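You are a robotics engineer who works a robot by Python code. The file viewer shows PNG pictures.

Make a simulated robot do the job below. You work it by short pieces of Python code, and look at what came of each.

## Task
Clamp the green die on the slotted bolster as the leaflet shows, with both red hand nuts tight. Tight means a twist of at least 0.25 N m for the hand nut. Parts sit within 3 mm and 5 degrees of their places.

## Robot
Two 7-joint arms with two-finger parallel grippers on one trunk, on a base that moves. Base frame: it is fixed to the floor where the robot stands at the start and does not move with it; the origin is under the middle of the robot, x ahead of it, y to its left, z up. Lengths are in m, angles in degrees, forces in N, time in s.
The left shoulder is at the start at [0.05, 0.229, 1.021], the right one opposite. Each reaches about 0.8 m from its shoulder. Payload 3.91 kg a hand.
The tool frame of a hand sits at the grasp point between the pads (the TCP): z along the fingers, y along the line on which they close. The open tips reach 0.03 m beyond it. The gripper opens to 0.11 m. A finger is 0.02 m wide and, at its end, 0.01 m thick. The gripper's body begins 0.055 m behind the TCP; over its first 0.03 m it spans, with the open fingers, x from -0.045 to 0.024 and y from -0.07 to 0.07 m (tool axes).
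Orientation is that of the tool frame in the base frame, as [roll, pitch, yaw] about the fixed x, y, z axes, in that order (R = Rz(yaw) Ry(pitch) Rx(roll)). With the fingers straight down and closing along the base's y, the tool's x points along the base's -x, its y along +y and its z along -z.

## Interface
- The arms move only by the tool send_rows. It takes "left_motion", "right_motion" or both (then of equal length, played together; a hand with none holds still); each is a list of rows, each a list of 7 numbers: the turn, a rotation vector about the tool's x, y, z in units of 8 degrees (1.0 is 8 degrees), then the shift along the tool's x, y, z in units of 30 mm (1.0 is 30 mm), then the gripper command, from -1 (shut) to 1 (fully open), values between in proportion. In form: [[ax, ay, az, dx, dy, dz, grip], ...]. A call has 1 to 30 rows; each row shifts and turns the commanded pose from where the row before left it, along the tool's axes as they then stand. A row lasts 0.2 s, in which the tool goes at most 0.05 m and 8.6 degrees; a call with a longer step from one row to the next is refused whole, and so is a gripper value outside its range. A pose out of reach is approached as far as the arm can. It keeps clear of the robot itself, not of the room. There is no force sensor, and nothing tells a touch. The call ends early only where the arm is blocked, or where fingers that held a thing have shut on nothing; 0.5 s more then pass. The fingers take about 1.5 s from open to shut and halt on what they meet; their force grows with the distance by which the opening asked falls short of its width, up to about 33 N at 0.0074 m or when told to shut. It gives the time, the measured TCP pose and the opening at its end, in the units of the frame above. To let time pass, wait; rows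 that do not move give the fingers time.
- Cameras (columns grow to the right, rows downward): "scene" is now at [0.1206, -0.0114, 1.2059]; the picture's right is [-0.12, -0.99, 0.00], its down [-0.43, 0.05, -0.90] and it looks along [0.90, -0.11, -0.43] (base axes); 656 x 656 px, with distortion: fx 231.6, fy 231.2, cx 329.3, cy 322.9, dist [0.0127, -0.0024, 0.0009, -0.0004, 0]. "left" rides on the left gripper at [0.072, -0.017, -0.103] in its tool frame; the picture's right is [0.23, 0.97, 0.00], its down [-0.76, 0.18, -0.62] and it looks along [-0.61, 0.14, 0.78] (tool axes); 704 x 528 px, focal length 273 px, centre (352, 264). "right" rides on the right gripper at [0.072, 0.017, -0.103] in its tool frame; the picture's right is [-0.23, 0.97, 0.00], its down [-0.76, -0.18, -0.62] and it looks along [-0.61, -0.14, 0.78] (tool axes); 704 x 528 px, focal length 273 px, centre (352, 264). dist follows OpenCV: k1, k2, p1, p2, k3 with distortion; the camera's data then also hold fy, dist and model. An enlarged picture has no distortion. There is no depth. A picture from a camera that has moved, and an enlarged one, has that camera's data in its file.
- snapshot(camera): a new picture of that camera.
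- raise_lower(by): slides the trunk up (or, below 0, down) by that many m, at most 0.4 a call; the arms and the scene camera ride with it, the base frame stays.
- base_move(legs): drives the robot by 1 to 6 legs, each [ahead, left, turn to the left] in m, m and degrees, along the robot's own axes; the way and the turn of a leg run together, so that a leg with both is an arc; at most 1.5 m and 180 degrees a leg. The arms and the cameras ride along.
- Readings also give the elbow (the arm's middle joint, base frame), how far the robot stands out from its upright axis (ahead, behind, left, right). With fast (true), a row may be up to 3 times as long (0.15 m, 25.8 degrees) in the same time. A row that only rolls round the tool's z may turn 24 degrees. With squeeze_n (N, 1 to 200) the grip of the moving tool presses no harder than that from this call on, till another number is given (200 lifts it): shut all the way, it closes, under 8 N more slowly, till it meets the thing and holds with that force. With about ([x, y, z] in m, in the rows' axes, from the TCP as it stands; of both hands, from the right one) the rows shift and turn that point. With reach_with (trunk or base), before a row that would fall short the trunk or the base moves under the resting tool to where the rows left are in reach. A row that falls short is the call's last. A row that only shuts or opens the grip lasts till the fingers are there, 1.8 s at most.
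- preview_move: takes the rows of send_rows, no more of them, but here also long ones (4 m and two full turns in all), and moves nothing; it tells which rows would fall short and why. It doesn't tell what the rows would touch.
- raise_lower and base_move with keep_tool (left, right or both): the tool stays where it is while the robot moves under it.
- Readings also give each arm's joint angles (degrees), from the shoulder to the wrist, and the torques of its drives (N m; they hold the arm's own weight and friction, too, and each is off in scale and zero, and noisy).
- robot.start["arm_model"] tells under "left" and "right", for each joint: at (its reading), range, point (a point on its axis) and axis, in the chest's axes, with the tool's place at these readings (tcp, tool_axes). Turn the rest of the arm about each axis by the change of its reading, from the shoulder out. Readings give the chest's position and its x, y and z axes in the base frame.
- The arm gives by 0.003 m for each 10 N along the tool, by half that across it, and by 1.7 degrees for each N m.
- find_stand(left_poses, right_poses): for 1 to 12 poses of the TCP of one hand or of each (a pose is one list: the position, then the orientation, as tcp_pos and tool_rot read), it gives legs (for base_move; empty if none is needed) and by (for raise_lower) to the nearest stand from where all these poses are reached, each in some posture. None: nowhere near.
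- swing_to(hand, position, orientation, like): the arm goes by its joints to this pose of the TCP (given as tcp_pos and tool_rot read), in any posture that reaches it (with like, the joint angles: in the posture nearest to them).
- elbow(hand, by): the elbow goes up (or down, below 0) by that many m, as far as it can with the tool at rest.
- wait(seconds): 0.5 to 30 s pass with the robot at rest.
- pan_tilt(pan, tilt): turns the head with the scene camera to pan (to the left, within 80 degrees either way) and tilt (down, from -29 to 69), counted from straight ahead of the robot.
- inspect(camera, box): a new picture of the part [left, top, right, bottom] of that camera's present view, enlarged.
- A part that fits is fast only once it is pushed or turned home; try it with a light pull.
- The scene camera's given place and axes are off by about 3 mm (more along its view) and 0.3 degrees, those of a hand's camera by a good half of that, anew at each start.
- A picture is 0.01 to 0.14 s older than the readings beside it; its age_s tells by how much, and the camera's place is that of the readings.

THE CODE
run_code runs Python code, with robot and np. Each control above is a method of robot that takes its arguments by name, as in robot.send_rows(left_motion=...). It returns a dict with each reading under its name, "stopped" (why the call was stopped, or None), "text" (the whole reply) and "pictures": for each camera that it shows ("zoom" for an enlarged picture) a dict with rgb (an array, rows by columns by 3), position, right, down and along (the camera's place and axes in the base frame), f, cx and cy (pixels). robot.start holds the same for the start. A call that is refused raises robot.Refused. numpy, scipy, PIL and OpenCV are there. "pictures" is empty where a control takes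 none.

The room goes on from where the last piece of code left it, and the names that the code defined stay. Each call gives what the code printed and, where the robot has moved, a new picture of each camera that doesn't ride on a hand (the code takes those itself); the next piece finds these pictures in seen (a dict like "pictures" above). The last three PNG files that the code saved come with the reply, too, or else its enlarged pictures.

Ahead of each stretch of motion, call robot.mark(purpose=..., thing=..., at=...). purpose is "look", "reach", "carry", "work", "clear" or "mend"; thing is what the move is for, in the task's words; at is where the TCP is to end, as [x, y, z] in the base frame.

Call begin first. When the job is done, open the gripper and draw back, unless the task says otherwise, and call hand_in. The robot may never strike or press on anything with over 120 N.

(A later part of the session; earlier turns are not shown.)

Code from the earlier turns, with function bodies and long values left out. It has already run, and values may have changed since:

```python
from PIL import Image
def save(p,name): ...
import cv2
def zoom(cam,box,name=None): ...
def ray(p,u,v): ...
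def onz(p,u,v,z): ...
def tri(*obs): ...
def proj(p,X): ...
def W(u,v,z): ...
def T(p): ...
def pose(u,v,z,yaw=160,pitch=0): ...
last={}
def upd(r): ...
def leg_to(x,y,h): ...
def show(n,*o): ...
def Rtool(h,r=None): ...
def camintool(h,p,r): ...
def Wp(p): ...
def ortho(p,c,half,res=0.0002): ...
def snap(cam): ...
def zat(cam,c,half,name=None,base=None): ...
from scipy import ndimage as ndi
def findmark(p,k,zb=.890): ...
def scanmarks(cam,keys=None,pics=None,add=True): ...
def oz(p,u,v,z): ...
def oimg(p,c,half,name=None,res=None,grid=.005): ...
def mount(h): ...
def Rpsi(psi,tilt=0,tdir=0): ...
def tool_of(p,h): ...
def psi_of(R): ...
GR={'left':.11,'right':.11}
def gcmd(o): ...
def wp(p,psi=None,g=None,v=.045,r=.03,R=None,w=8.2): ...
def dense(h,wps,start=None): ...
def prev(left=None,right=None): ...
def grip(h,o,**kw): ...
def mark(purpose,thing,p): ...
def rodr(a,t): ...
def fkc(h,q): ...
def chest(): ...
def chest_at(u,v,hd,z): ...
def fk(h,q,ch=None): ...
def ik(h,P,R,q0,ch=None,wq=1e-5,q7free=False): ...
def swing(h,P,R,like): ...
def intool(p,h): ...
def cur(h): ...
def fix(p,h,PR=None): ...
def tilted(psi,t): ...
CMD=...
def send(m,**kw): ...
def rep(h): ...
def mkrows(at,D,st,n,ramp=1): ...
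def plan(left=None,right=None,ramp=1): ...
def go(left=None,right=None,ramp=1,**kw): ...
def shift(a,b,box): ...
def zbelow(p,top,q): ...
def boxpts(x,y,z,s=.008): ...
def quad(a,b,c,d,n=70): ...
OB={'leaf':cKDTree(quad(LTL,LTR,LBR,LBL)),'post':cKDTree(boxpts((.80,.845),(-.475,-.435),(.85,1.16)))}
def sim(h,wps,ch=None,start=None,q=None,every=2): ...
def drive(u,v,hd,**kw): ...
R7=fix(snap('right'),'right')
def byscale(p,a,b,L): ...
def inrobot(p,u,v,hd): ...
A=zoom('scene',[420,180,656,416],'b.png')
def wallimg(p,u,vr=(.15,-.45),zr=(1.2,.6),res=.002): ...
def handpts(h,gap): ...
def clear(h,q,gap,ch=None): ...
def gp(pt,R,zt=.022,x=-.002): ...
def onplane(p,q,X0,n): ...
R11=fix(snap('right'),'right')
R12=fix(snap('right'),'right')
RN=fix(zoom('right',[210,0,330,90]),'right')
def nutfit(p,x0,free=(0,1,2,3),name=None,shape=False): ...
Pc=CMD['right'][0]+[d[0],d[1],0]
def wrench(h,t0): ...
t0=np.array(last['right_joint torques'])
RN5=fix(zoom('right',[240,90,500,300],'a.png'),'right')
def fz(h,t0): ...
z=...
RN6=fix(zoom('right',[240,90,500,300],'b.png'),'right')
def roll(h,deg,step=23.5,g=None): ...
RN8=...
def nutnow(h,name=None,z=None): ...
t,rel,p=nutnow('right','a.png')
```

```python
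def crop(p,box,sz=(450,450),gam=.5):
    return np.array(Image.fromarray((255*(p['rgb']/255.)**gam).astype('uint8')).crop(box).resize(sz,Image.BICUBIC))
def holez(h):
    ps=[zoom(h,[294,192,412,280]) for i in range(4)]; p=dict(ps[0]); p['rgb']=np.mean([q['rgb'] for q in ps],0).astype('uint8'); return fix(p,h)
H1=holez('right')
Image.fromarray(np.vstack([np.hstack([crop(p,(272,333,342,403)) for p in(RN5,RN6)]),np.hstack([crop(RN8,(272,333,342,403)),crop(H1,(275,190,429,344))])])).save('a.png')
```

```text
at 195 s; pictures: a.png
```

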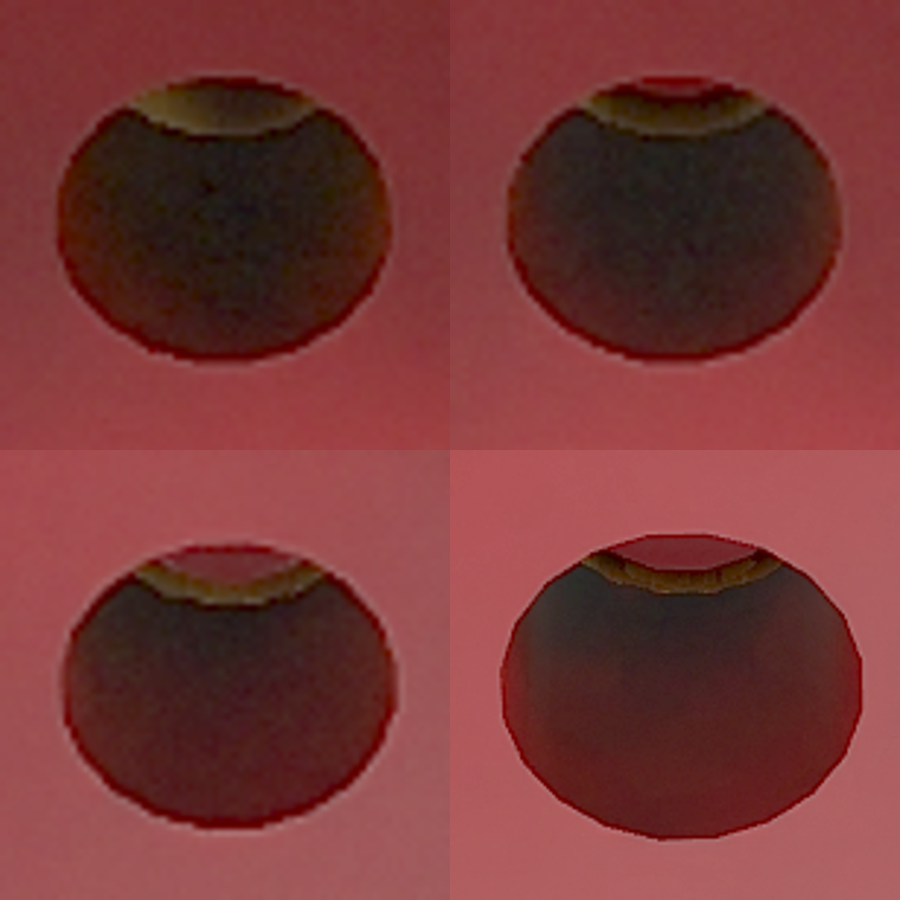

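```python
HS=[crop(H1,(275,190,429,344),(300,300))]
def rewind(h,rel,n=6,dz=0):
    roll(h,-(n*360/7+rel))
    if dz: go(**{h:[wp(CMD[h][0]+[0,0,dz],v=.003)]})
def tq(h): return last[h+'_joint torques'][6]
for i in range(2):
    rewind('right',rel); t,rel,p=nutnow('right')
    grip('right',0)
    roll('right',156)
    if abs(tq('right')-.07)>.15: break
    roll('right',156)
    if abs(tq('right')-.07)>.15: break
    grip('right',.05); t,rel,p=nutnow('right','a.png'); HS.append(crop(holez('right'),(275,190,429,344),(300,300)))
Image.fromarray(np.hstack(HS)).save('b.png')
```

```text
right P [0.7101 0.2093 0.9648] psi 85.87 z [0.0015 0.0024] gap 0.0507 | meas-cmd mm [ 0.8  0.5 -1.2] deg [ 0.14 -0.09  0.16] 
   q [103.8, 22.2, -106.7, 122.0, -85.0, 73.6, -146.6] tq [10.55, 0.12, 7.05, -1.23, 0.15, 0.23, 0.12] elb [ 0.8343 -0.0527  1.2324]
nut [0.7111 0.2134 0.9482] lobe 33.9 tilt [0. 0.]  n 503 med 0.19
   in tool [-0.0042 -0.0007  0.0166] lobe-psi -0.6 top(cmd) 0.9494
right gap 0.0373
right P [0.7098 0.2074 0.965 ] psi -69.99 z [ 0.0025 -0.0095] gap 0.0373 | meas-cmd mm [ 0.5 -1.3 -1. ] deg [-0.54 -0.14  0.3 ] 
   q [110.5, 19.7, -113.1, 121.8, -81.0, 67.3, 8.4] tq [10.69, 0.74, 8.58, -2.06, -0.03, -0.37, 0.07] elb [ 0.8249 -0.0428  1.2696]
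right P [0.7088 0.2075 0.9638] psi 133.60 z [ 0.0031 -0.0021] gap 0.0373 | meas-cmd mm [-0.5 -1.2 -2.2] deg [-0.12 -0.18 -0.11] 
   q [120.5, 14.5, -122.7, 122.0, -74.3, 55.8, 162.5] tq [10.99, 2.52, 7.29, -3.7, -0.2, -0.17, 0.09] elb [ 0.8015 -0.0258  1.3164]
right gap 0.0505
nut [0.707  0.2123 0.9467] lobe 30.7 tilt [0. 0.]  n 487 med 0.18
   in tool [-0.0045 -0.      0.0189] lobe-psi -0.1 top(cmd) 0.9471
right P [0.71   0.2083 0.9663] psi 82.36 z [0.0027 0.0036] gap 0.0505 | meas-cmd mm [ 0.7 -0.4  0.3] deg [ 0.21 -0.16  0.17] 
   q [104.5, 22.0, -107.2, 122.1, -84.8, 73.0, -143.1] tq [9.7, 0.87, 7.14, -1.21, 0.02, 0.22, 0.1] elb [ 0.8338 -0.0501  1.243 ]
nut [0.711  0.2125 0.9475] lobe 31.1 tilt [0. 0.]  n 501 med 0.17
   in tool [-0.0042 -0.0004  0.0188] lobe-psi 0.2 top(cmd) 0.9472
right gap 0.0375
right P [0.7098 0.2082 0.9652] psi -74.22 z [ 0.0041 -0.0067] gap 0.0375 | meas-cmd mm [ 0.4 -0.6 -0.8] deg [-0.38 -0.23 -0.41] 
   q [109.8, 19.8, -112.4, 121.8, -81.5, 68.0, 12.8] tq [9.48, -0.11, 7.88, -2.37, 0.02, -0.26, 0.12] elb [ 0.8232 -0.0444  1.2674]
right P [0.7094 0.2075 0.9645] psi 130.04 z [ 0.0019 -0.0016] gap 0.0375 | meas-cmd mm [ 0.1 -1.3 -1.5] deg [-0.09 -0.11 -0.14] 
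   q [120.6, 14.7, -122.4, 122.0, -74.0, 56.1, 165.7] tq [10.97, 1.61, 8.41, -3.9, 0.11, -0.03, 0.11] elb [ 0.799  -0.0262  1.3169]
right gap 0.0497
nut [0.7065 0.2119 0.9451] lobe 27.7 tilt [0. 0.]  n 482 med 0.18
   in tool [-0.0041  0.0001  0.0202] lobe-psi 0.6 top(cmd) 0.9458
at 213 s; pictures: scene, a.png, b.png
```

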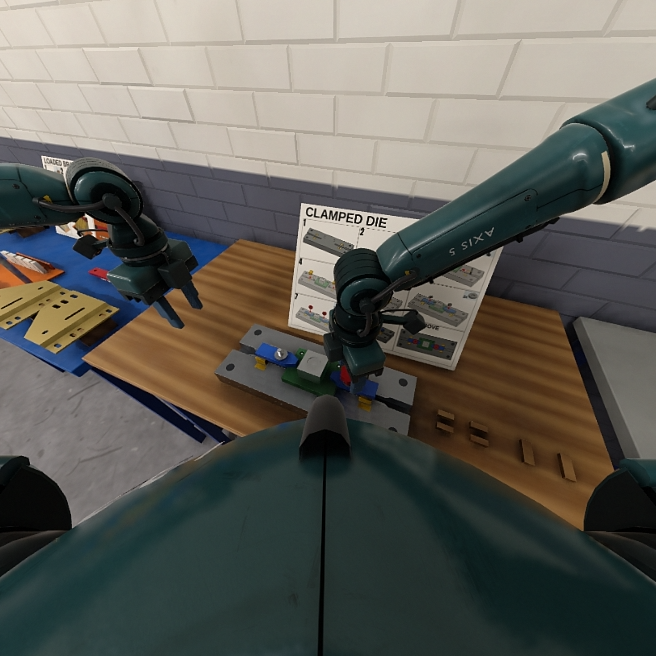

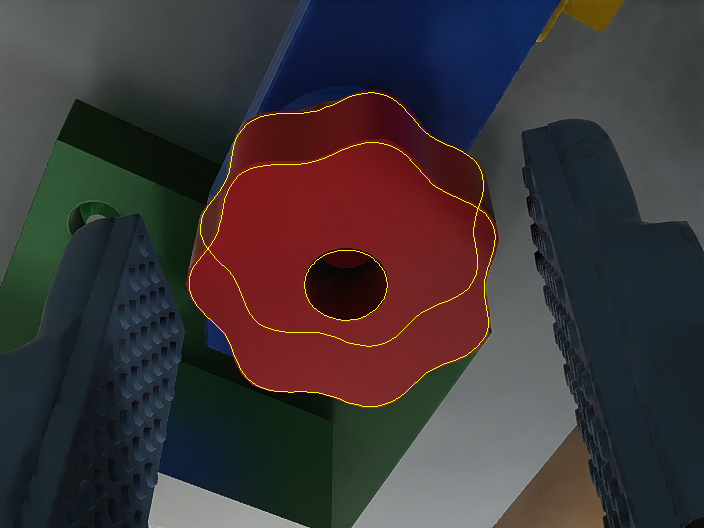

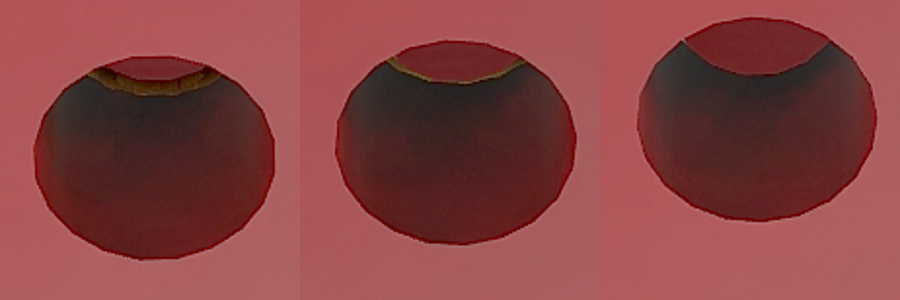

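```python
tight=False
for i,segs in enumerate([[308.6],[154.3,77.1,77.2]]):
    rewind('right',rel,dz=-.0045 if i==0 else 0); t,rel,p=nutnow('right')
    grip('right',0)
    for s in segs:
        roll('right',s)
        if abs(tq('right')-.09)>.15: tight=True; break
    if tight: break
    grip('right',.05); t,rel,p=nutnow('right','a.png'); HS.append(crop(holez('right'),(275,190,429,344),(300,300)))
Image.fromarray(np.hstack(HS[-3:])).save('b.png'); S6=zat('scene',(.712,.21,.93),.05,'c.png')
```

```text
right P [0.7094 0.2082 0.9655] psi 79.43 z [ 0.0055 -0.0022] gap 0.0497 | meas-cmd mm [ 0.1 -0.6 -0.5] deg [-0.12 -0.31  0.09] 
   q [104.2, 21.8, -107.2, 122.0, -85.0, 73.4, -139.9] tq [9.73, 0.5, 7.09, -1.54, 0.05, 0.26, 0.07] elb [ 0.8317 -0.0554  1.2393]
right P [0.7092 0.2078 0.9606] psi 79.14 z [ 0.0045 -0.0035] gap 0.0497 | meas-cmd mm [-0.1 -1.  -0.9] deg [-0.2  -0.26 -0.2 ] 
   q [103.7, 21.7, -107.7, 121.9, -85.7, 73.1, -139.4] tq [9.79, 0.08, 6.94, -1.13, 0.02, 0.16, 0.06] elb [ 0.831  -0.0501  1.2372]
nut [0.7111 0.2123 0.9449] lobe 27.0 tilt [0. 0.]  n 477 med 0.16
   in tool [-0.0048 -0.0009  0.0157] lobe-psi -0.8 top(cmd) 0.9458
right gap 0.037
right P [0.7094 0.2077 0.9592] psi 130.61 z [0.0012 0.0003] gap 0.0369 | meas-cmd mm [ 0.1 -1.  -2.3] deg [ 0.02 -0.07 -0.13] 
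   q [117.1, 16.2, -120.4, 121.9, -77.1, 58.7, 166.5] tq [11.53, 2.68, 8.2, -2.58, 0.08, 0.29, 0.05] elb [ 0.8089 -0.0314  1.3011]
right gap 0.0498
nut [0.7071 0.2116 0.9439] lobe 27.5 tilt [0. 0.]  n 492 med 0.17
   in tool [-0.0046 -0.0003  0.0175] lobe-psi -0.3 top(cmd) 0.9440
right P [0.7087 0.208  0.9614] psi 79.05 z [0.0009 0.0039] gap 0.0498 | meas-cmd mm [-0.6 -0.8 -0.1] deg [ 0.22 -0.05  0.01] 
   q [103.5, 22.1, -107.2, 122.1, -85.7, 73.1, -139.5] tq [9.65, 0.16, 6.91, -1.61, 0.1, 0.22, 0.08] elb [ 0.8331 -0.0524  1.2341]
nut [0.7106 0.2125 0.9446] lobe 27.1 tilt [0. 0.]  n 469 med 0.14
   in tool [-0.0047 -0.001   0.0168] lobe-psi -0.6 top(cmd) 0.9447
right gap 0.0376
right P [0.7102 0.2079 0.9596] psi -75.20 z [ 0.0086 -0.0034] gap 0.0376 | meas-cmd mm [ 0.9 -0.9 -1.9] deg [-0.2  -0.49  0.05] 
   q [109.5, 19.9, -112.8, 122.1, -82.4, 67.6, 14.2] tq [9.97, 0.72, 7.62, -2.22, -0.01, -0.38, 0.12] elb [ 0.824  -0.0433  1.2629]
right P [0.7091 0.2082 0.9591] psi -152.24 z [ 0.0057 -0.0042] gap 0.0376 | meas-cmd mm [-0.2 -0.6 -2.4] deg [-0.24 -0.33  0.11] 
   q [112.0, 18.6, -115.5, 121.9, -80.8, 64.6, 90.8] tq [10.58, 1.05, 7.65, -3.27, -0.24, -0.53, 0.31] elb [ 0.8231 -0.0378  1.2791]
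at 230 s; pictures: scene, a.png, b.png, c.png
```

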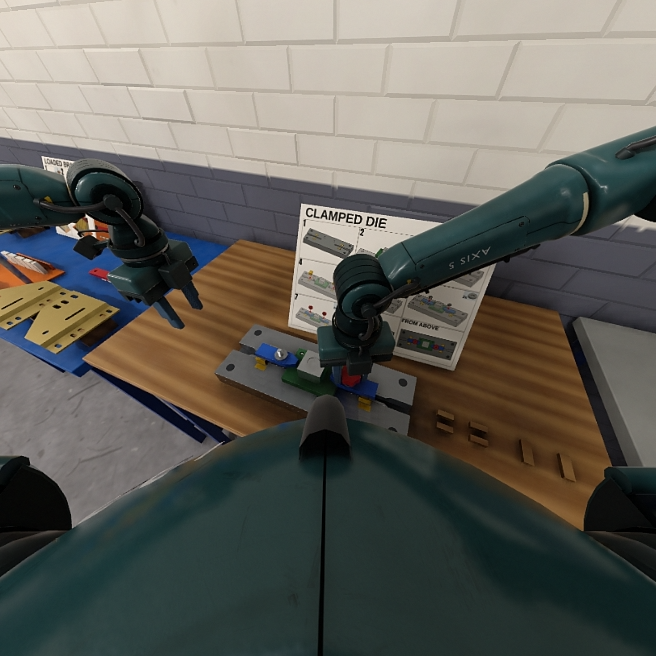

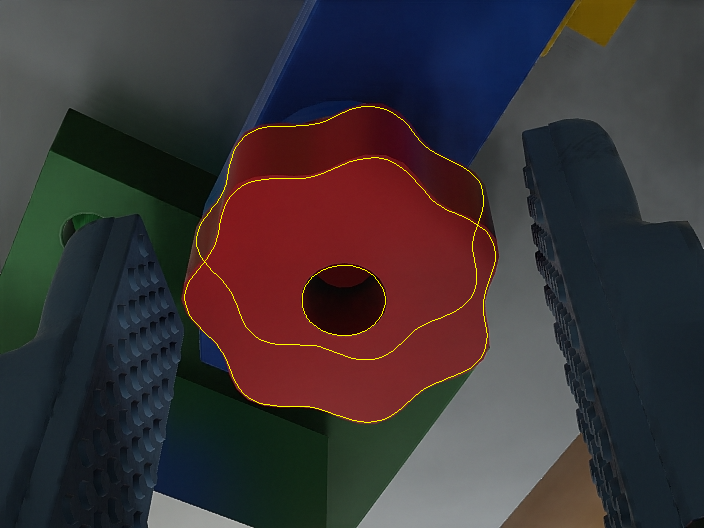

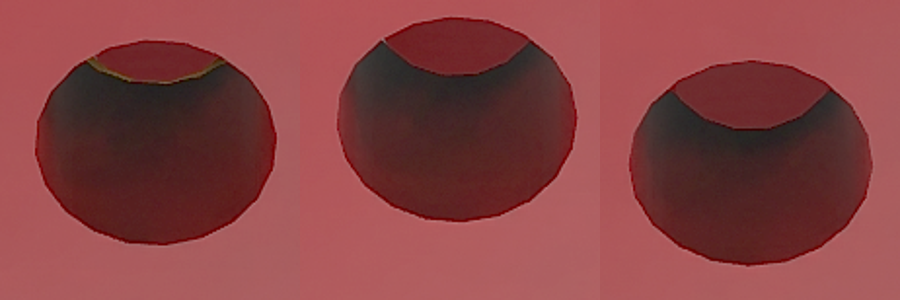

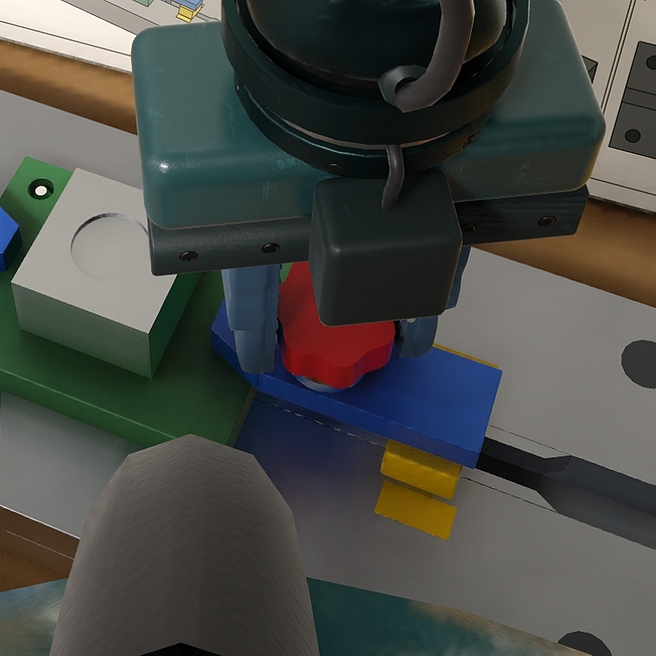

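```python
t,rel,p=nutnow('right')
for i in range(7):
    roll('right',10,step=5); t,rel2,p=nutnow('right','a.png')
    if tq('right')-.08>.5 or abs(rel2-rel)>4: break
S6=zat('scene',(.712,.21,.93),.05,'c.png')
```

```text
nut [0.707  0.2037 0.9411] lobe 42.2 tilt [0. 0.]  n 542 med 2.59
   in tool [-0.0039  0.0029  0.0181] lobe-psi -11.3 top(cmd) 0.9434
right P [0.7089 0.2079 0.9594] psi -161.93 z [ 0.0013 -0.0038] gap 0.0376 | meas-cmd mm [-0.4 -0.9 -2.1] deg [-0.22 -0.07  0.43] 
   q [112.9, 18.2, -116.5, 121.9, -80.0, 63.4, 100.1] tq [10.9, 1.02, 8.09, -3.53, -0.02, -0.25, 0.34] elb [ 0.8201 -0.0408  1.2823]
nut [0.7031 0.2065 0.9397] lobe 44.6 tilt [0. 0.]  n 519 med 1.10
   in tool [-0.0059 -0.0005  0.0196] lobe-psi 0.8 top(cmd) 0.9419
at 231 s; pictures: scene, a.png, c.png
```

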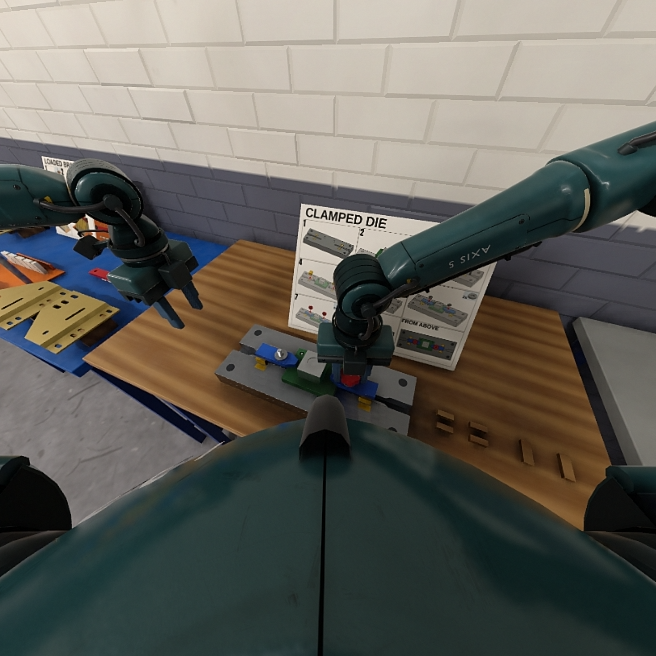

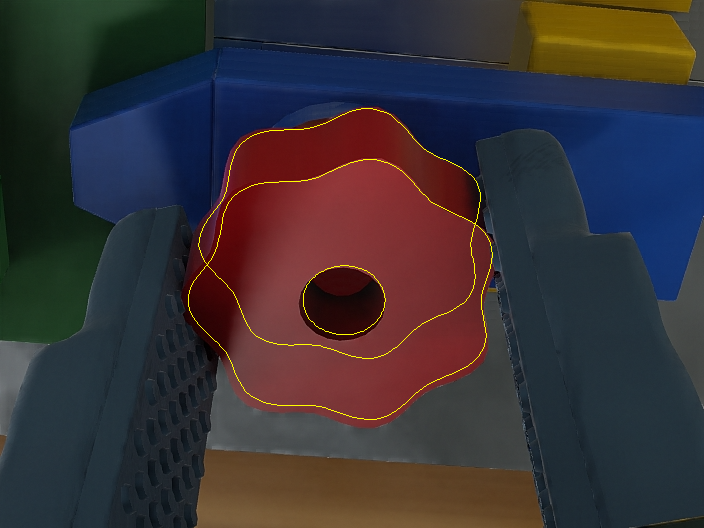

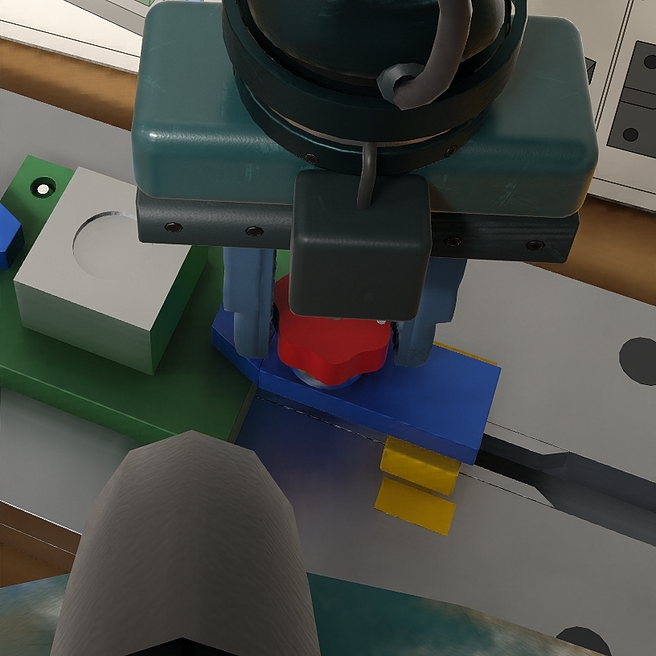

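```python
_nutfit=nutfit
def nutfit(p,x0,**kw):
    q=dict(p); im=cv2.GaussianBlur(p['rgb'],(0,0),.8).astype(float); r,g,b=im[...,0],im[...,1],im[...,2]
    m=(r>1.45*g)&(r>1.35*b)&(b>.8*g)&(r>70); m=ndi.binary_erosion(m); a=p['rgb'].copy(); a[m,1]//=2; a[m,2]//=2; q['rgb']=a
    return _nutfit(q,x0,**kw)
t,rel,p=nutnow('right')
for i in range(6):
    roll('right',10,step=5); t,rel2,p=nutnow('right','a.png')
    if tq('right')-.08>.5 or abs(rel2-rel)>4: break
S6=zat('scene',(.712,.21,.93),.05,'c.png')
```

```text
nut [0.7046 0.2068 0.943 ] lobe 43.8 tilt [0. 0.]  n 337 med 0.08
   in tool [-0.0044 -0.0004  0.0164] lobe-psi -0.0 top(cmd) 0.9451
right P [0.7096 0.208  0.959 ] psi -171.90 z [ 0.0029 -0.0034] gap 0.0376 | meas-cmd mm [ 0.3 -0.7 -2.5] deg [-0.2  -0.17  0.45] 
   q [113.4, 17.9, -116.9, 121.9, -79.7, 62.9, 110.0] tq [10.15, 1.49, 8.52, -4.28, -0.1, -0.23, 0.29] elb [ 0.8176 -0.0344  1.2838]
nut [0.7052 0.2077 0.9426] lobe 34.1 tilt [0. 0.]  n 340 med 0.07
   in tool [-0.0044 -0.0004  0.0164] lobe-psi 0.3 top(cmd) 0.9451
right P [0.7098 0.2079 0.9594] psi 178.13 z [ 0.0027 -0.0047] gap 0.0381 | meas-cmd mm [ 0.5 -0.8 -2.1] deg [-0.27 -0.16  0.49] 
   q [113.8, 17.7, -117.2, 121.8, -79.3, 62.5, 119.8] tq [10.2, 0.2, 7.5, -2.66, 0.11, -0.5, 0.39] elb [ 0.8166 -0.0337  1.2844]
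nut [0.7054 0.2084 0.9429] lobe 24.2 tilt [0. 0.]  n 339 med 0.08
   in tool [-0.0045 -0.0004  0.0165] lobe-psi 0.4 top(cmd) 0.9450
right P [0.7087 0.2081 0.9599] psi 167.80 z [ 0.     -0.0043] gap 0.0375 | meas-cmd mm [-0.6 -0.6 -1.6] deg [-0.24  0.    0.15] 
   q [114.2, 17.4, -117.6, 121.7, -78.8, 62.1, 129.9] tq [11.06, 0.5, 7.92, -3.53, 0.05, -0.4, 0.28] elb [ 0.8165 -0.0345  1.2848]
nut [0.7044 0.2094 0.9433] lobe 20.0 tilt [0. 0.]  n 344 med 0.07
   in tool [-0.0045 -0.0004  0.0166] lobe-psi 6.5 top(cmd) 0.9449
at 233 s; pictures: scene, a.png, c.png
```

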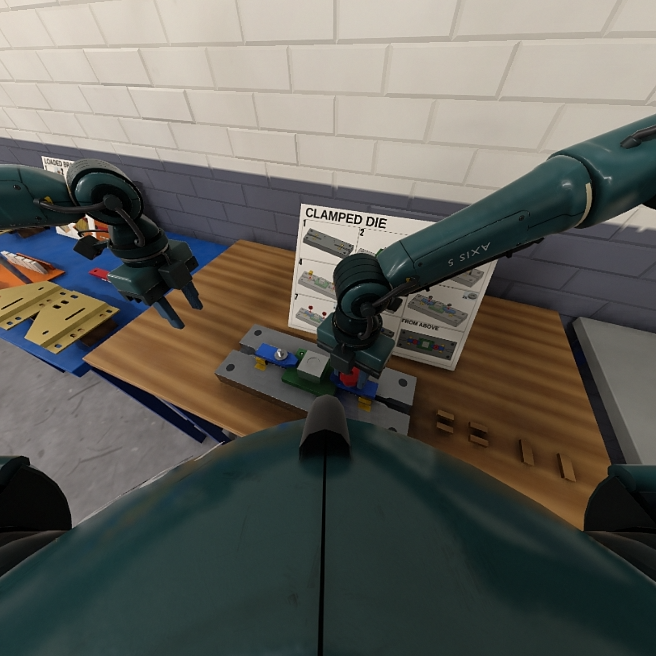

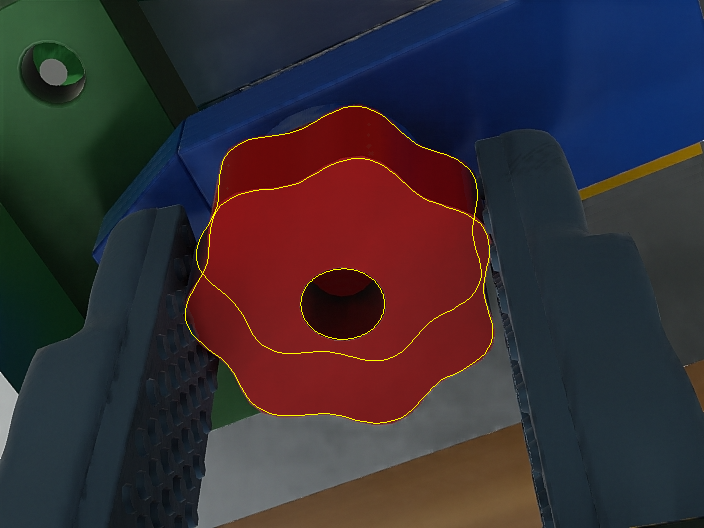

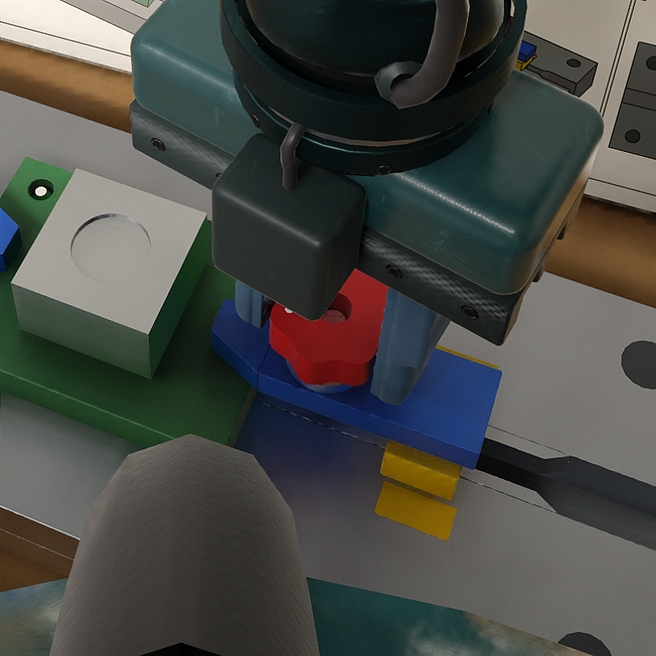

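```python
P,R=CMD['right']
go(right=[wp(P+[0,0,-.002],R=R@rodr([0,0,1],np.radians(10)),w=5)]); t,rel,p=nutnow('right')
for i in range(3):
    if tq('right')-.08>.5 or last['right_joint angles'][6]>161: break
    roll('right',9,step=5); t,rel2,p=nutnow('right','a.png')
S6=zat('scene',(.712,.21,.93),.05,'c.png')
```

```text
right P [0.7091 0.2084 0.9601] psi 158.27 z [ 0.0047 -0.0021] gap 0.0361 | meas-cmd mm [-0.2 -0.4  0.6] deg [-0.12 -0.27  0.63] 
   q [115.6, 16.9, -118.7, 121.9, -78.2, 60.7, 139.5] tq [9.76, 1.19, 6.01, -3.76, 0.02, -0.21, 0.44] elb [ 0.8129 -0.0317  1.2929]
nut [0.7057 0.2103 0.9435] lobe 18.0 tilt [0. 0.]  n 296 med 0.06
   in tool [-0.0039 -0.0006  0.0165] lobe-psi -11.7 top(cmd) 0.9430
right P [0.7091 0.2086 0.9609] psi 149.43 z [ 0.0028 -0.0035] gap 0.036 | meas-cmd mm [-0.2 -0.2  1.4] deg [-0.2  -0.16  0.79] 
   q [116.0, 16.6, -119.1, 121.8, -77.8, 60.3, 148.0] tq [9.37, 0.72, 5.35, -3.91, 0.02, -0.14, 0.46] elb [ 0.8138 -0.0334  1.297 ]
nut [0.7059 0.211  0.9445] lobe 9.6 tilt [0. 0.]  n 293 med 0.05
   in tool [-0.004  -0.0005  0.0164] lobe-psi -11.3 top(cmd) 0.9431
right P [0.7095 0.2085 0.9602] psi 140.22 z [ 0.0023 -0.0047] gap 0.036 | meas-cmd mm [ 0.2 -0.2  0.7] deg [-0.27 -0.13  0.58] 
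   q [116.5, 16.4, -119.6, 121.8, -77.3, 59.8, 156.9] tq [9.79, 1.02, 5.45, -3.98, 0.05, -0.12, 0.5] elb [ 0.8097 -0.0306  1.2947]
nut [0.7068 0.2114 0.9439] lobe 0.6 tilt [0. 0.]  n 287 med 0.05
   in tool [-0.004  -0.0005  0.0163] lobe-psi -11.0 top(cmd) 0.9432
right P [0.7095 0.2085 0.9605] psi 131.58 z [ 0.0026 -0.0046] gap 0.036 | meas-cmd mm [ 0.2 -0.2  1. ] deg [-0.26 -0.15  0.93] 
   q [117.0, 16.0, -120.1, 121.8, -77.0, 59.1, 165.6] tq [9.03, 0.73, 5.0, -2.74, 0.26, -0.26, 0.53] elb [ 0.8128 -0.0307  1.3023]
nut [0.7074 0.2118 0.9444] lobe 44.1 tilt [0. 0.]  n 286 med 0.08
   in tool [-0.0039 -0.0006  0.0161] lobe-psi -10.4 top(cmd) 0.9434
at 237 s; pictures: scene, a.png, c.png
```

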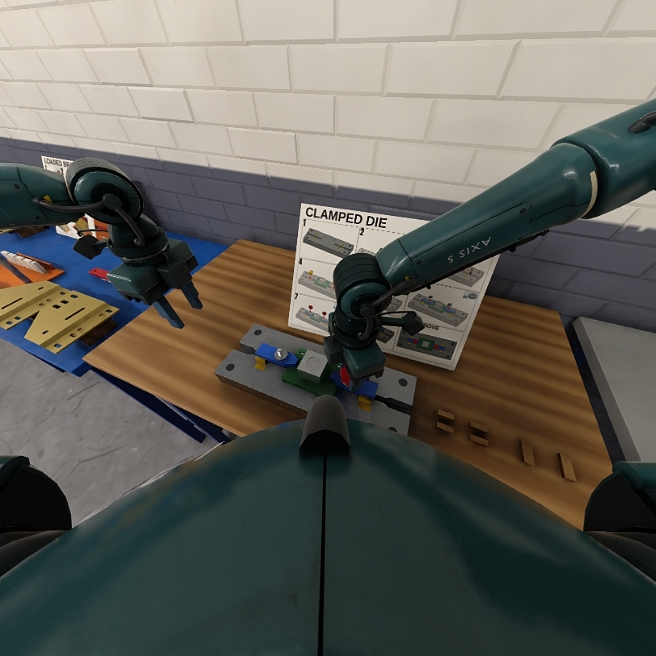

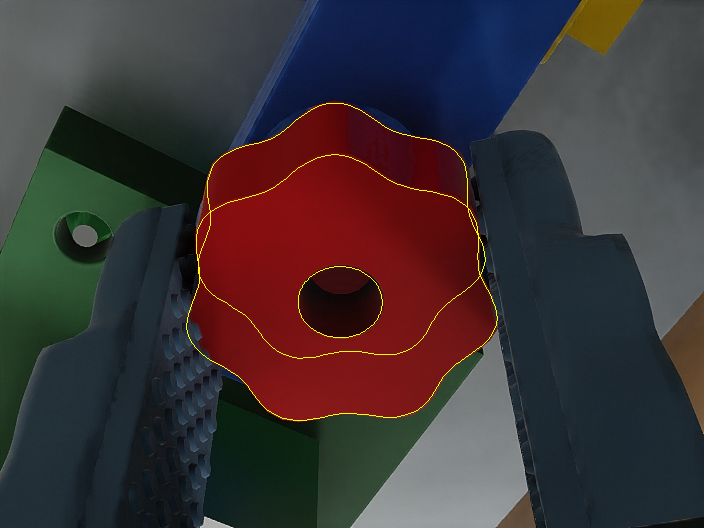

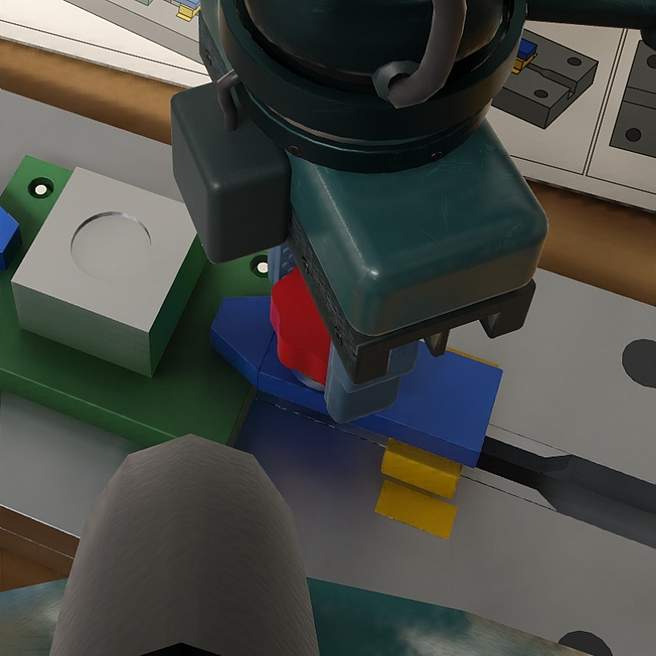

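```python
mark('clear','right red hand nut',(.71,.2,1.02))
grip('right',.056); rep('right'); t,rel,p=nutnow('right')
x2=nutfit(RN,(1.105,.145,.8715,20),free=(0,1,3),name='a.png')
WT=np.array([.979,.087,1.064])
for psi in(-96,-100,-105,-110,-115):
  for tl in(40,48,55):
    R=Rpsi(psi,tl,psi+180); q,e=ik('right',gp((x2[0],x2[1],.868),R),R,[86,42,-115,53,-40,40,-70],q7free=True); pts=fk('right',q)[2]
    print(psi,tl,np.round(q),round(e,4),clear('right',q,.054),'fore %.3f'%(OB['leaf'].query(np.linspace(pts[5],pts[3],25))[0]-np.linspace(.045,.06,25)).min())
```

```text
right gap 0.0563
right P [0.7099 0.2083 0.9584] psi 130.41 z [ 0.0033 -0.0039] gap 0.0563 | meas-cmd mm [ 0.6 -0.4 -1.1] deg [-0.22 -0.19 -0.24] 
   q [116.9, 15.9, -120.3, 121.8, -77.2, 58.9, 166.9] tq [10.06, 1.68, 6.2, -1.99, 0.06, 0.21, 0.07] elb [ 0.8104 -0.029   1.3034]
nut [0.708  0.2113 0.9437] lobe 43.8 tilt [0. 0.]  n 470 med 0.10
   in tool [-0.0036 -0.0005  0.0147] lobe-psi -9.5 top(cmd) 0.9448
nut [1.1163 0.1407 0.8715] lobe 39.8 tilt [0. 0.]  n 211 med 0.06
-96 40 [  83.   30. -114.   35.  -27.   55.  -80.] 0.0 {'leaf': 'fore -0.008', 'post': 'upper 0.275', 'table': 'body 0.053', 'wall': 'body 0.004', 'tip': 0.8551} fore -0.008
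-96 48 [  81.   32. -115.   34.  -15.   54.  -90.] 0.0 {'leaf': 'fore 0.009', 'post': 'upper 0.266', 'table': 'body 0.040', 'wall': 'body 0.006', 'tip': 0.8548} fore 0.009
-96 55 [  79.   32. -115.   32.   -4.   56.  -98.] 0.0 {'leaf': 'fore 0.020', 'post': 'upper 0.264', 'table': 'body 0.029', 'wall': 'body 0.007', 'tip': 0.8548} fore 0.020
-100 40 [  84.   33. -114.   41.  -30.   49.  -74.] 0.0 {'leaf': 'fore -0.005', 'post': 'upper 0.261', 'table': 'body 0.053', 'wall': 'body 0.008', 'tip': 0.8551} fore -0.005
-100 48 [  82.   35. -115.   42.  -17.   47.  -85.] 0.0 {'leaf': 'fore 0.012', 'post': 'upper 0.250', 'table': 'body 0.040', 'wall': 'body 0.010', 'tip': 0.8548} fore 0.012
-100 55 [  80.   35. -116.   41.   -5.   48.  -96.] 0.0 {'leaf': 'body 0.016', 'post': 'upper 0.245', 'table': 'body 0.029', 'wall': 'body 0.011', 'tip': 0.8548} fore 0.025
-105 40 [  85.   35. -114.   48.  -34.   43.  -67.] 0.0 {'leaf': 'fore -0.006', 'post': 'upper 0.248', 'table': 'body 0.053', 'wall': 'body 0.012', 'tip': 0.8551} fore -0.006
-105 48 [  83.   37. -115.   49.  -20.   40.  -79.] 0.0 {'leaf': 'body 0.010', 'post': 'upper 0.235', 'table': 'body 0.040', 'wall': 'body 0.014', 'tip': 0.8548} fore 0.012
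-105 55 [  81.   39. -116.   49.   -6.   39.  -92.] 0.0 {'leaf': 'body 0.008', 'post': 'upper 0.229', 'table': 'body 0.029', 'wall': 'body 0.017', 'tip': 0.8548} fore 0.025
-110 40 [  86.   37. -114.   53.  -40.   38.  -58.] 0.0 {'leaf': 'fore -0.009', 'post': 'upper 0.238', 'table': 'body 0.053', 'wall': 'body 0.016', 'tip': 0.8551} fore -0.009
-110 48 [  84.   40. -115.   55.  -24.   33.  -72.] 0.0 {'leaf': 'body 0.005', 'post': 'upper 0.224', 'table': 'body 0.040', 'wall': 'body 0.020', 'tip': 0.8548} fore 0.009
-110 55 [  82.   41. -116.   55.   -7.   31.  -88.] 0.0 {'leaf': 'body 0.002', 'post': 'upper 0.216', 'table': 'body 0.029', 'wall': 'body 0.022', 'tip': 0.8548} fore 0.022
-115 40 [  86.   38. -114.   57.  -46.   33.  -47.] 0.0 {'leaf': 'fore -0.013', 'post': 'upper 0.230', 'table': 'body 0.053', 'wall': 'body 0.021', 'tip': 0.8551} fore -0.013
-115 48 [  85.   41. -115.   60.  -31.   26.  -63.] 0.0 {'leaf': 'body 0.002', 'post': 'upper 0.215', 'table': 'body 0.040', 'wall': 'body 0.025', 'tip': 0.8548} fore 0.003
-115 55 [  83.   43. -116.   61.  -10.   23.  -83.] 0.0 {'leaf': 'body 0.000', 'post': 'upper 0.207', 'table': 'body 0.029', 'wall': 'body 0.029', 'tip': 0.8548} fore 0.016
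at 238 s; pictures: scene, a.png
```

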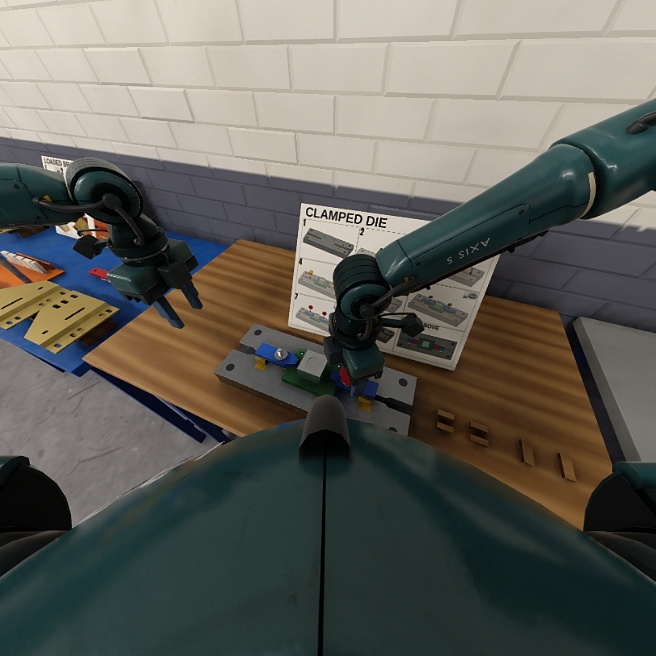

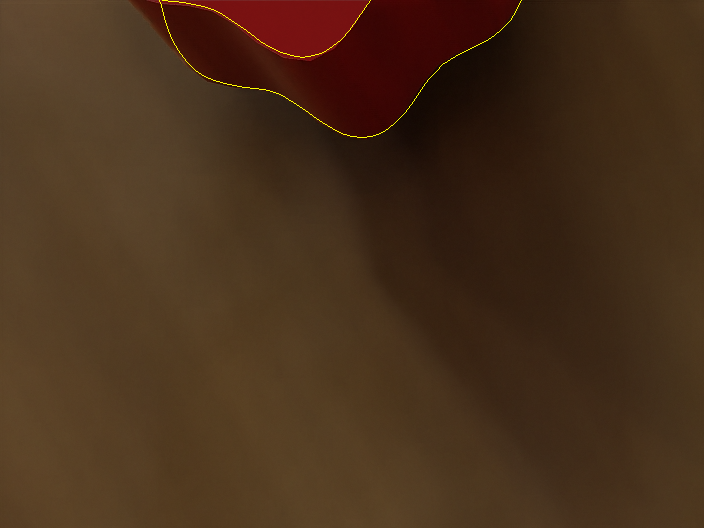

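```python
us=(1.185,1.195,1.205,1.215)
ims=[np.vstack([wallimg(p,u,vr=(.15,-.2),zr=(1.02,.78),res=.0012) for p in(R7,R11,R12,A)]) for u in us]
im=np.hstack(ims).astype(float); g=im.mean(-1); g=(g-ndi.gaussian_filter(g,8))/ (ndi.gaussian_filter(g,8)+5); Image.fromarray(np.clip(128+g*600,0,255).astype('uint8')).save('a.png')
print([T(p['position']) for p in(R7,R11,R12)])
```

```text
[array([ 1.0137, -0.1134,  1.1089]), array([ 1.1202, -0.1177,  1.05  ]), array([1.1203, 0.0348, 1.0394])]
at 238 s; pictures: a.png
```

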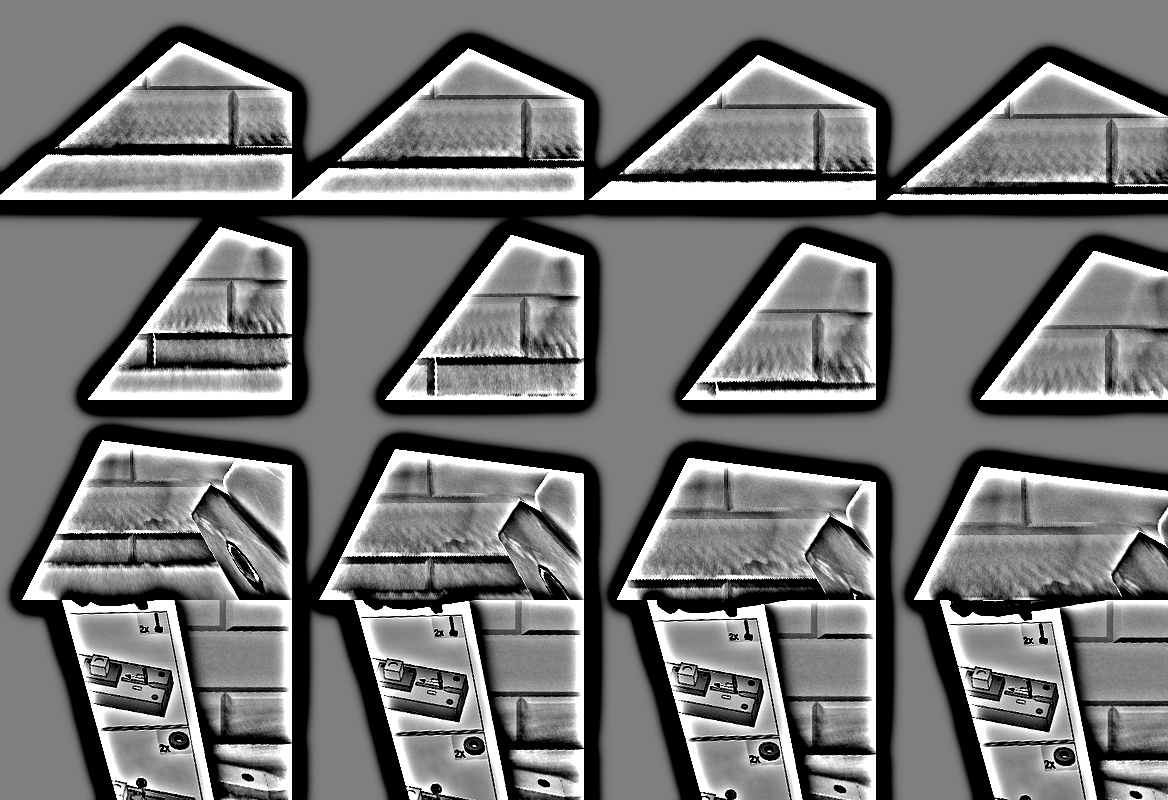

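```python
R2n=Rpsi(-100,55,80); P2n=gp((1.1163,.1407,.8675),R2n,x=-.0025); hd=np.array([np.cos(np.radians(80)),np.sin(np.radians(80)),0]); print(P2n)
path=[wp((.7093,.207,1.005),v=.03,r=.02),wp((.77,.09,1.02),R=Rpsi(-165),r=.05,w=8.5),wp((.87,-.08,1.0),R=Rpsi(-115,15,65),r=.05,w=8.5),wp((1.06,-.10,.93),R=Rpsi(-100,48,80),r=.04,w=8.5)]
path2=[wp(P2n-hd*.15+[.004,0,.03],R=R2n,v=.03,r=.03),wp(P2n-hd*.05+[0,0,.014],v=.018)]
sim('right',path+path2+[wp(P2n,v=.02)],every=2)
m=plan(right=path); print(len(m['right_motion'])); print(robot.preview_move(**m)['text'])
```

```text
[1.1134 0.1244 0.8822]
0 [0.7093 0.2088 0.9595] [ 117.   16. -120.  122.  -77.   59.  167.] e0.0000 {'leaf': 'fing 0.129', 'post': 'upper 0.347', 'table': 'body 0.164', 'wall': 'upper 0.313', 'tip': 0.9295}
2 [0.7138 0.1983 1.0044] [ 122.   21. -117.  123.  -70.   63.  158.] e0.0000 {'leaf': 'fing 0.149', 'post': 'upper 0.335', 'table': 'body 0.209', 'wall': 'upper 0.322', 'tip': 0.9744}
4 [0.7289 0.1691 1.0099] [ 124.   27. -118.  126.  -71.   64.  138.] e0.0000 {'leaf': 'fing 0.146', 'post': 'upper 0.308', 'table': 'body 0.215', 'wall': 'upper 0.323', 'tip': 0.9799}
6 [0.7448 0.1385 1.0138] [ 125.   34. -120.  129.  -71.   66.  116.] e0.0000 {'leaf': 'cam 0.127', 'post': 'upper 0.274', 'table': 'body 0.219', 'wall': 'upper 0.326', 'tip': 0.9838}
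8 [0.761  0.1079 1.0168] [ 127.   42. -122.  130.  -72.   69.   94.] e0.0000 {'leaf': 'cam 0.112', 'post': 'upper 0.236', 'table': 'body 0.222', 'wall': 'cam 0.314', 'tip': 0.9868}
10 [0.7837 0.067  1.0167] [ 128.   53. -125.  132.  -77.   72.   71.] e0.0000 {'leaf': 'cam 0.093', 'post': 'upper 0.181', 'table': 'body 0.220', 'wall': 'cam 0.290', 'tip': 0.9858}
12 [0.8159 0.0119 1.0108] [ 130.   70. -128.  133.  -84.   75.   43.] e0.0000 {'leaf': 'fing 0.076', 'post': 'upper 0.111', 'table': 'body 0.211', 'wall': 'cam 0.268', 'tip': 0.9784}
14 [ 0.8484 -0.043   1.0043] [ 131.   85. -129.  129.  -87.   78.   11.] e0.0000 {'leaf': 'cam 0.067', 'post': 'upper 0.090', 'table': 'body 0.202', 'wall': 'cam 0.254', 'tip': 0.9716}
16 [ 0.8985 -0.0813  0.9893] [ 130.   91. -130.  117.  -84.   72.  -20.] e0.0000 {'leaf': 'cam 0.056', 'post': 'upper 0.099', 'table': 'body 0.180', 'wall': 'body 0.223', 'tip': 0.9565}
18 [ 0.9809 -0.0917  0.9591] [ 122.   82. -137.   94.  -58.   53.  -55.] e0.0000 {'leaf': 'cam 0.065', 'post': 'fore 0.084', 'table': 'body 0.132', 'wall': 'body 0.142', 'tip': 0.9266}
20 [ 1.0563 -0.0887  0.9305] [ 105.   64. -141.   64.   -7.   55. -100.] e0.0000 {'leaf': 'cam 0.112', 'post': 'upper 0.110', 'table': 'body 0.086', 'wall': 'body 0.067', 'tip': 0.9012}
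22 [ 1.083  -0.0434  0.9169] [  98.   54. -142.   55.    8.   56. -108.] e0.0000 {'leaf': 'body 0.097', 'post': 'upper 0.147', 'table': 'body 0.066', 'wall': 'body 0.041', 'tip': 0.8889}
24 [ 1.0942 -0.0014  0.9086] [  94.   49. -141.   52.   15.   54. -109.] e0.0000 {'leaf': 'fing 0.068', 'post': 'upper 0.174', 'table': 'body 0.055', 'wall': 'body 0.030', 'tip': 0.8812}
26 [1.0991 0.0335 0.9029] [  93.   45. -140.   51.   16.   52. -108.] e0.0000 {'leaf': 'fing 0.048', 'post': 'upper 0.195', 'table': 'body 0.050', 'wall': 'body 0.025', 'tip': 0.8755}
28 [1.1039 0.0677 0.8969] [  91.   40. -140.   49.   18.   50. -107.] e0.0000 {'leaf': 'fing 0.036', 'post': 'upper 0.217', 'table': 'body 0.044', 'wall': 'body 0.021', 'tip': 0.8695}
30 [1.1101 0.1056 0.8875] [  88.   34. -139.   44.   20.   49. -106.] e0.0000 {'leaf': 'body 0.023', 'post': 'upper 0.248', 'table': 'body 0.034', 'wall': 'body 0.014', 'tip': 0.8601}
31 [1.1134 0.1244 0.8822] [  87.   31. -139.   40.   21.   49. -105.] e0.0000 {'leaf': 'body 0.016', 'post': 'upper 0.265', 'table': 'body 0.029', 'wall': 'body 0.011', 'tip': 0.8547}
21
every row is in reach
at 238 s; pictures: scene
```

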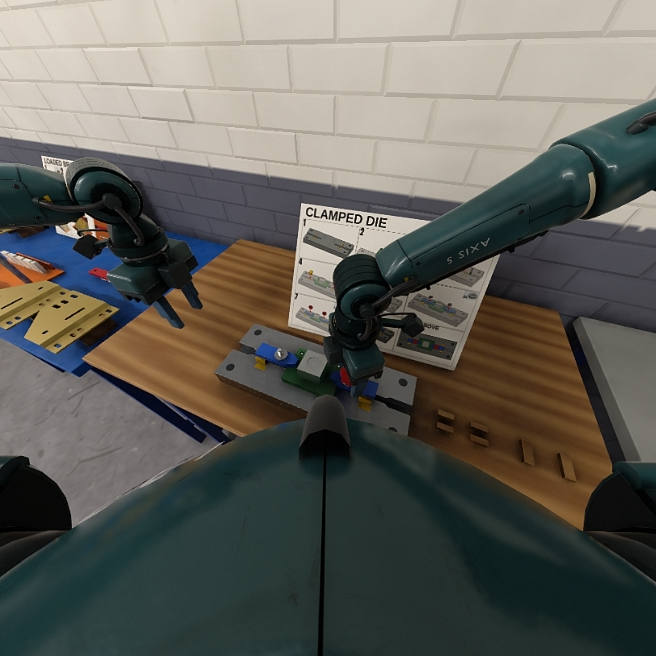

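```python
def fore(q=None):
    pts=fk('right',last['right_joint angles'] if q is None else q)[2]; return round(float((OB['leaf'].query(np.linspace(pts[5],pts[3],25))[0]-np.linspace(.045,.06,25)).min()),3)
mark('reach','left red hand nut',P2n)
send(m); rep('right')
q=sim('right',path2+[wp(P2n,v=.02)],every=3); print(fore(q)); prev(right=path2+[wp(P2n,v=.02)])
LF0=zat('scene',(.93,.0,.98),.16,'a.png'); S6=zat('scene',(.712,.284,.92),.13,'b.png')
```

```text
right P [ 1.0604 -0.1003  0.9302] psi -100.06 z [0.131  0.7301] gap 0.0563 | meas-cmd mm [ 0.4 -0.3  0.2] deg [-0.14 -0.1  -0.06] 
   q [90.5, 68.1, -115.7, 60.9, -24.1, 59.2, -92.6] tq [9.42, -0.09, 7.11, -1.77, 0.59, 0.16, 0.12] elb [ 0.7567 -0.2779  1.1627]
0 [ 1.06 -0.1   0.93] [  90.   68. -116.   61.  -24.   59.  -93.] e0.0000 {'leaf': 'cam 0.123', 'post': 'upper 0.096', 'table': 'body 0.086', 'wall': 'body 0.063', 'tip': 0.9006}
3 [ 1.089  -0.0248  0.9129] [  85.   57. -117.   53.   -9.   56.  -99.] e0.0000 {'leaf': 'fing 0.086', 'post': 'upper 0.139', 'table': 'body 0.060', 'wall': 'body 0.035', 'tip': 0.8854}
6 [1.0978 0.0239 0.9045] [  84.   51. -117.   52.   -8.   52.  -98.] e0.0000 {'leaf': 'fing 0.052', 'post': 'upper 0.167', 'table': 'body 0.051', 'wall': 'body 0.027', 'tip': 0.877}
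9 [1.1044 0.0714 0.8962] [  83.   44. -116.   49.   -7.   49.  -97.] e0.0000 {'leaf': 'fing 0.036', 'post': 'upper 0.199', 'table': 'body 0.043', 'wall': 'body 0.020', 'tip': 0.8687}
12 [1.1134 0.1244 0.8822] [  80.   35. -116.   40.   -5.   48.  -96.] e0.0000 {'leaf': 'body 0.016', 'post': 'upper 0.246', 'table': 'body 0.029', 'wall': 'body 0.011', 'tip': 0.8547}
0.024
rows 13
every row is in reach
at 242 s; pictures: scene, a.png, b.png
```

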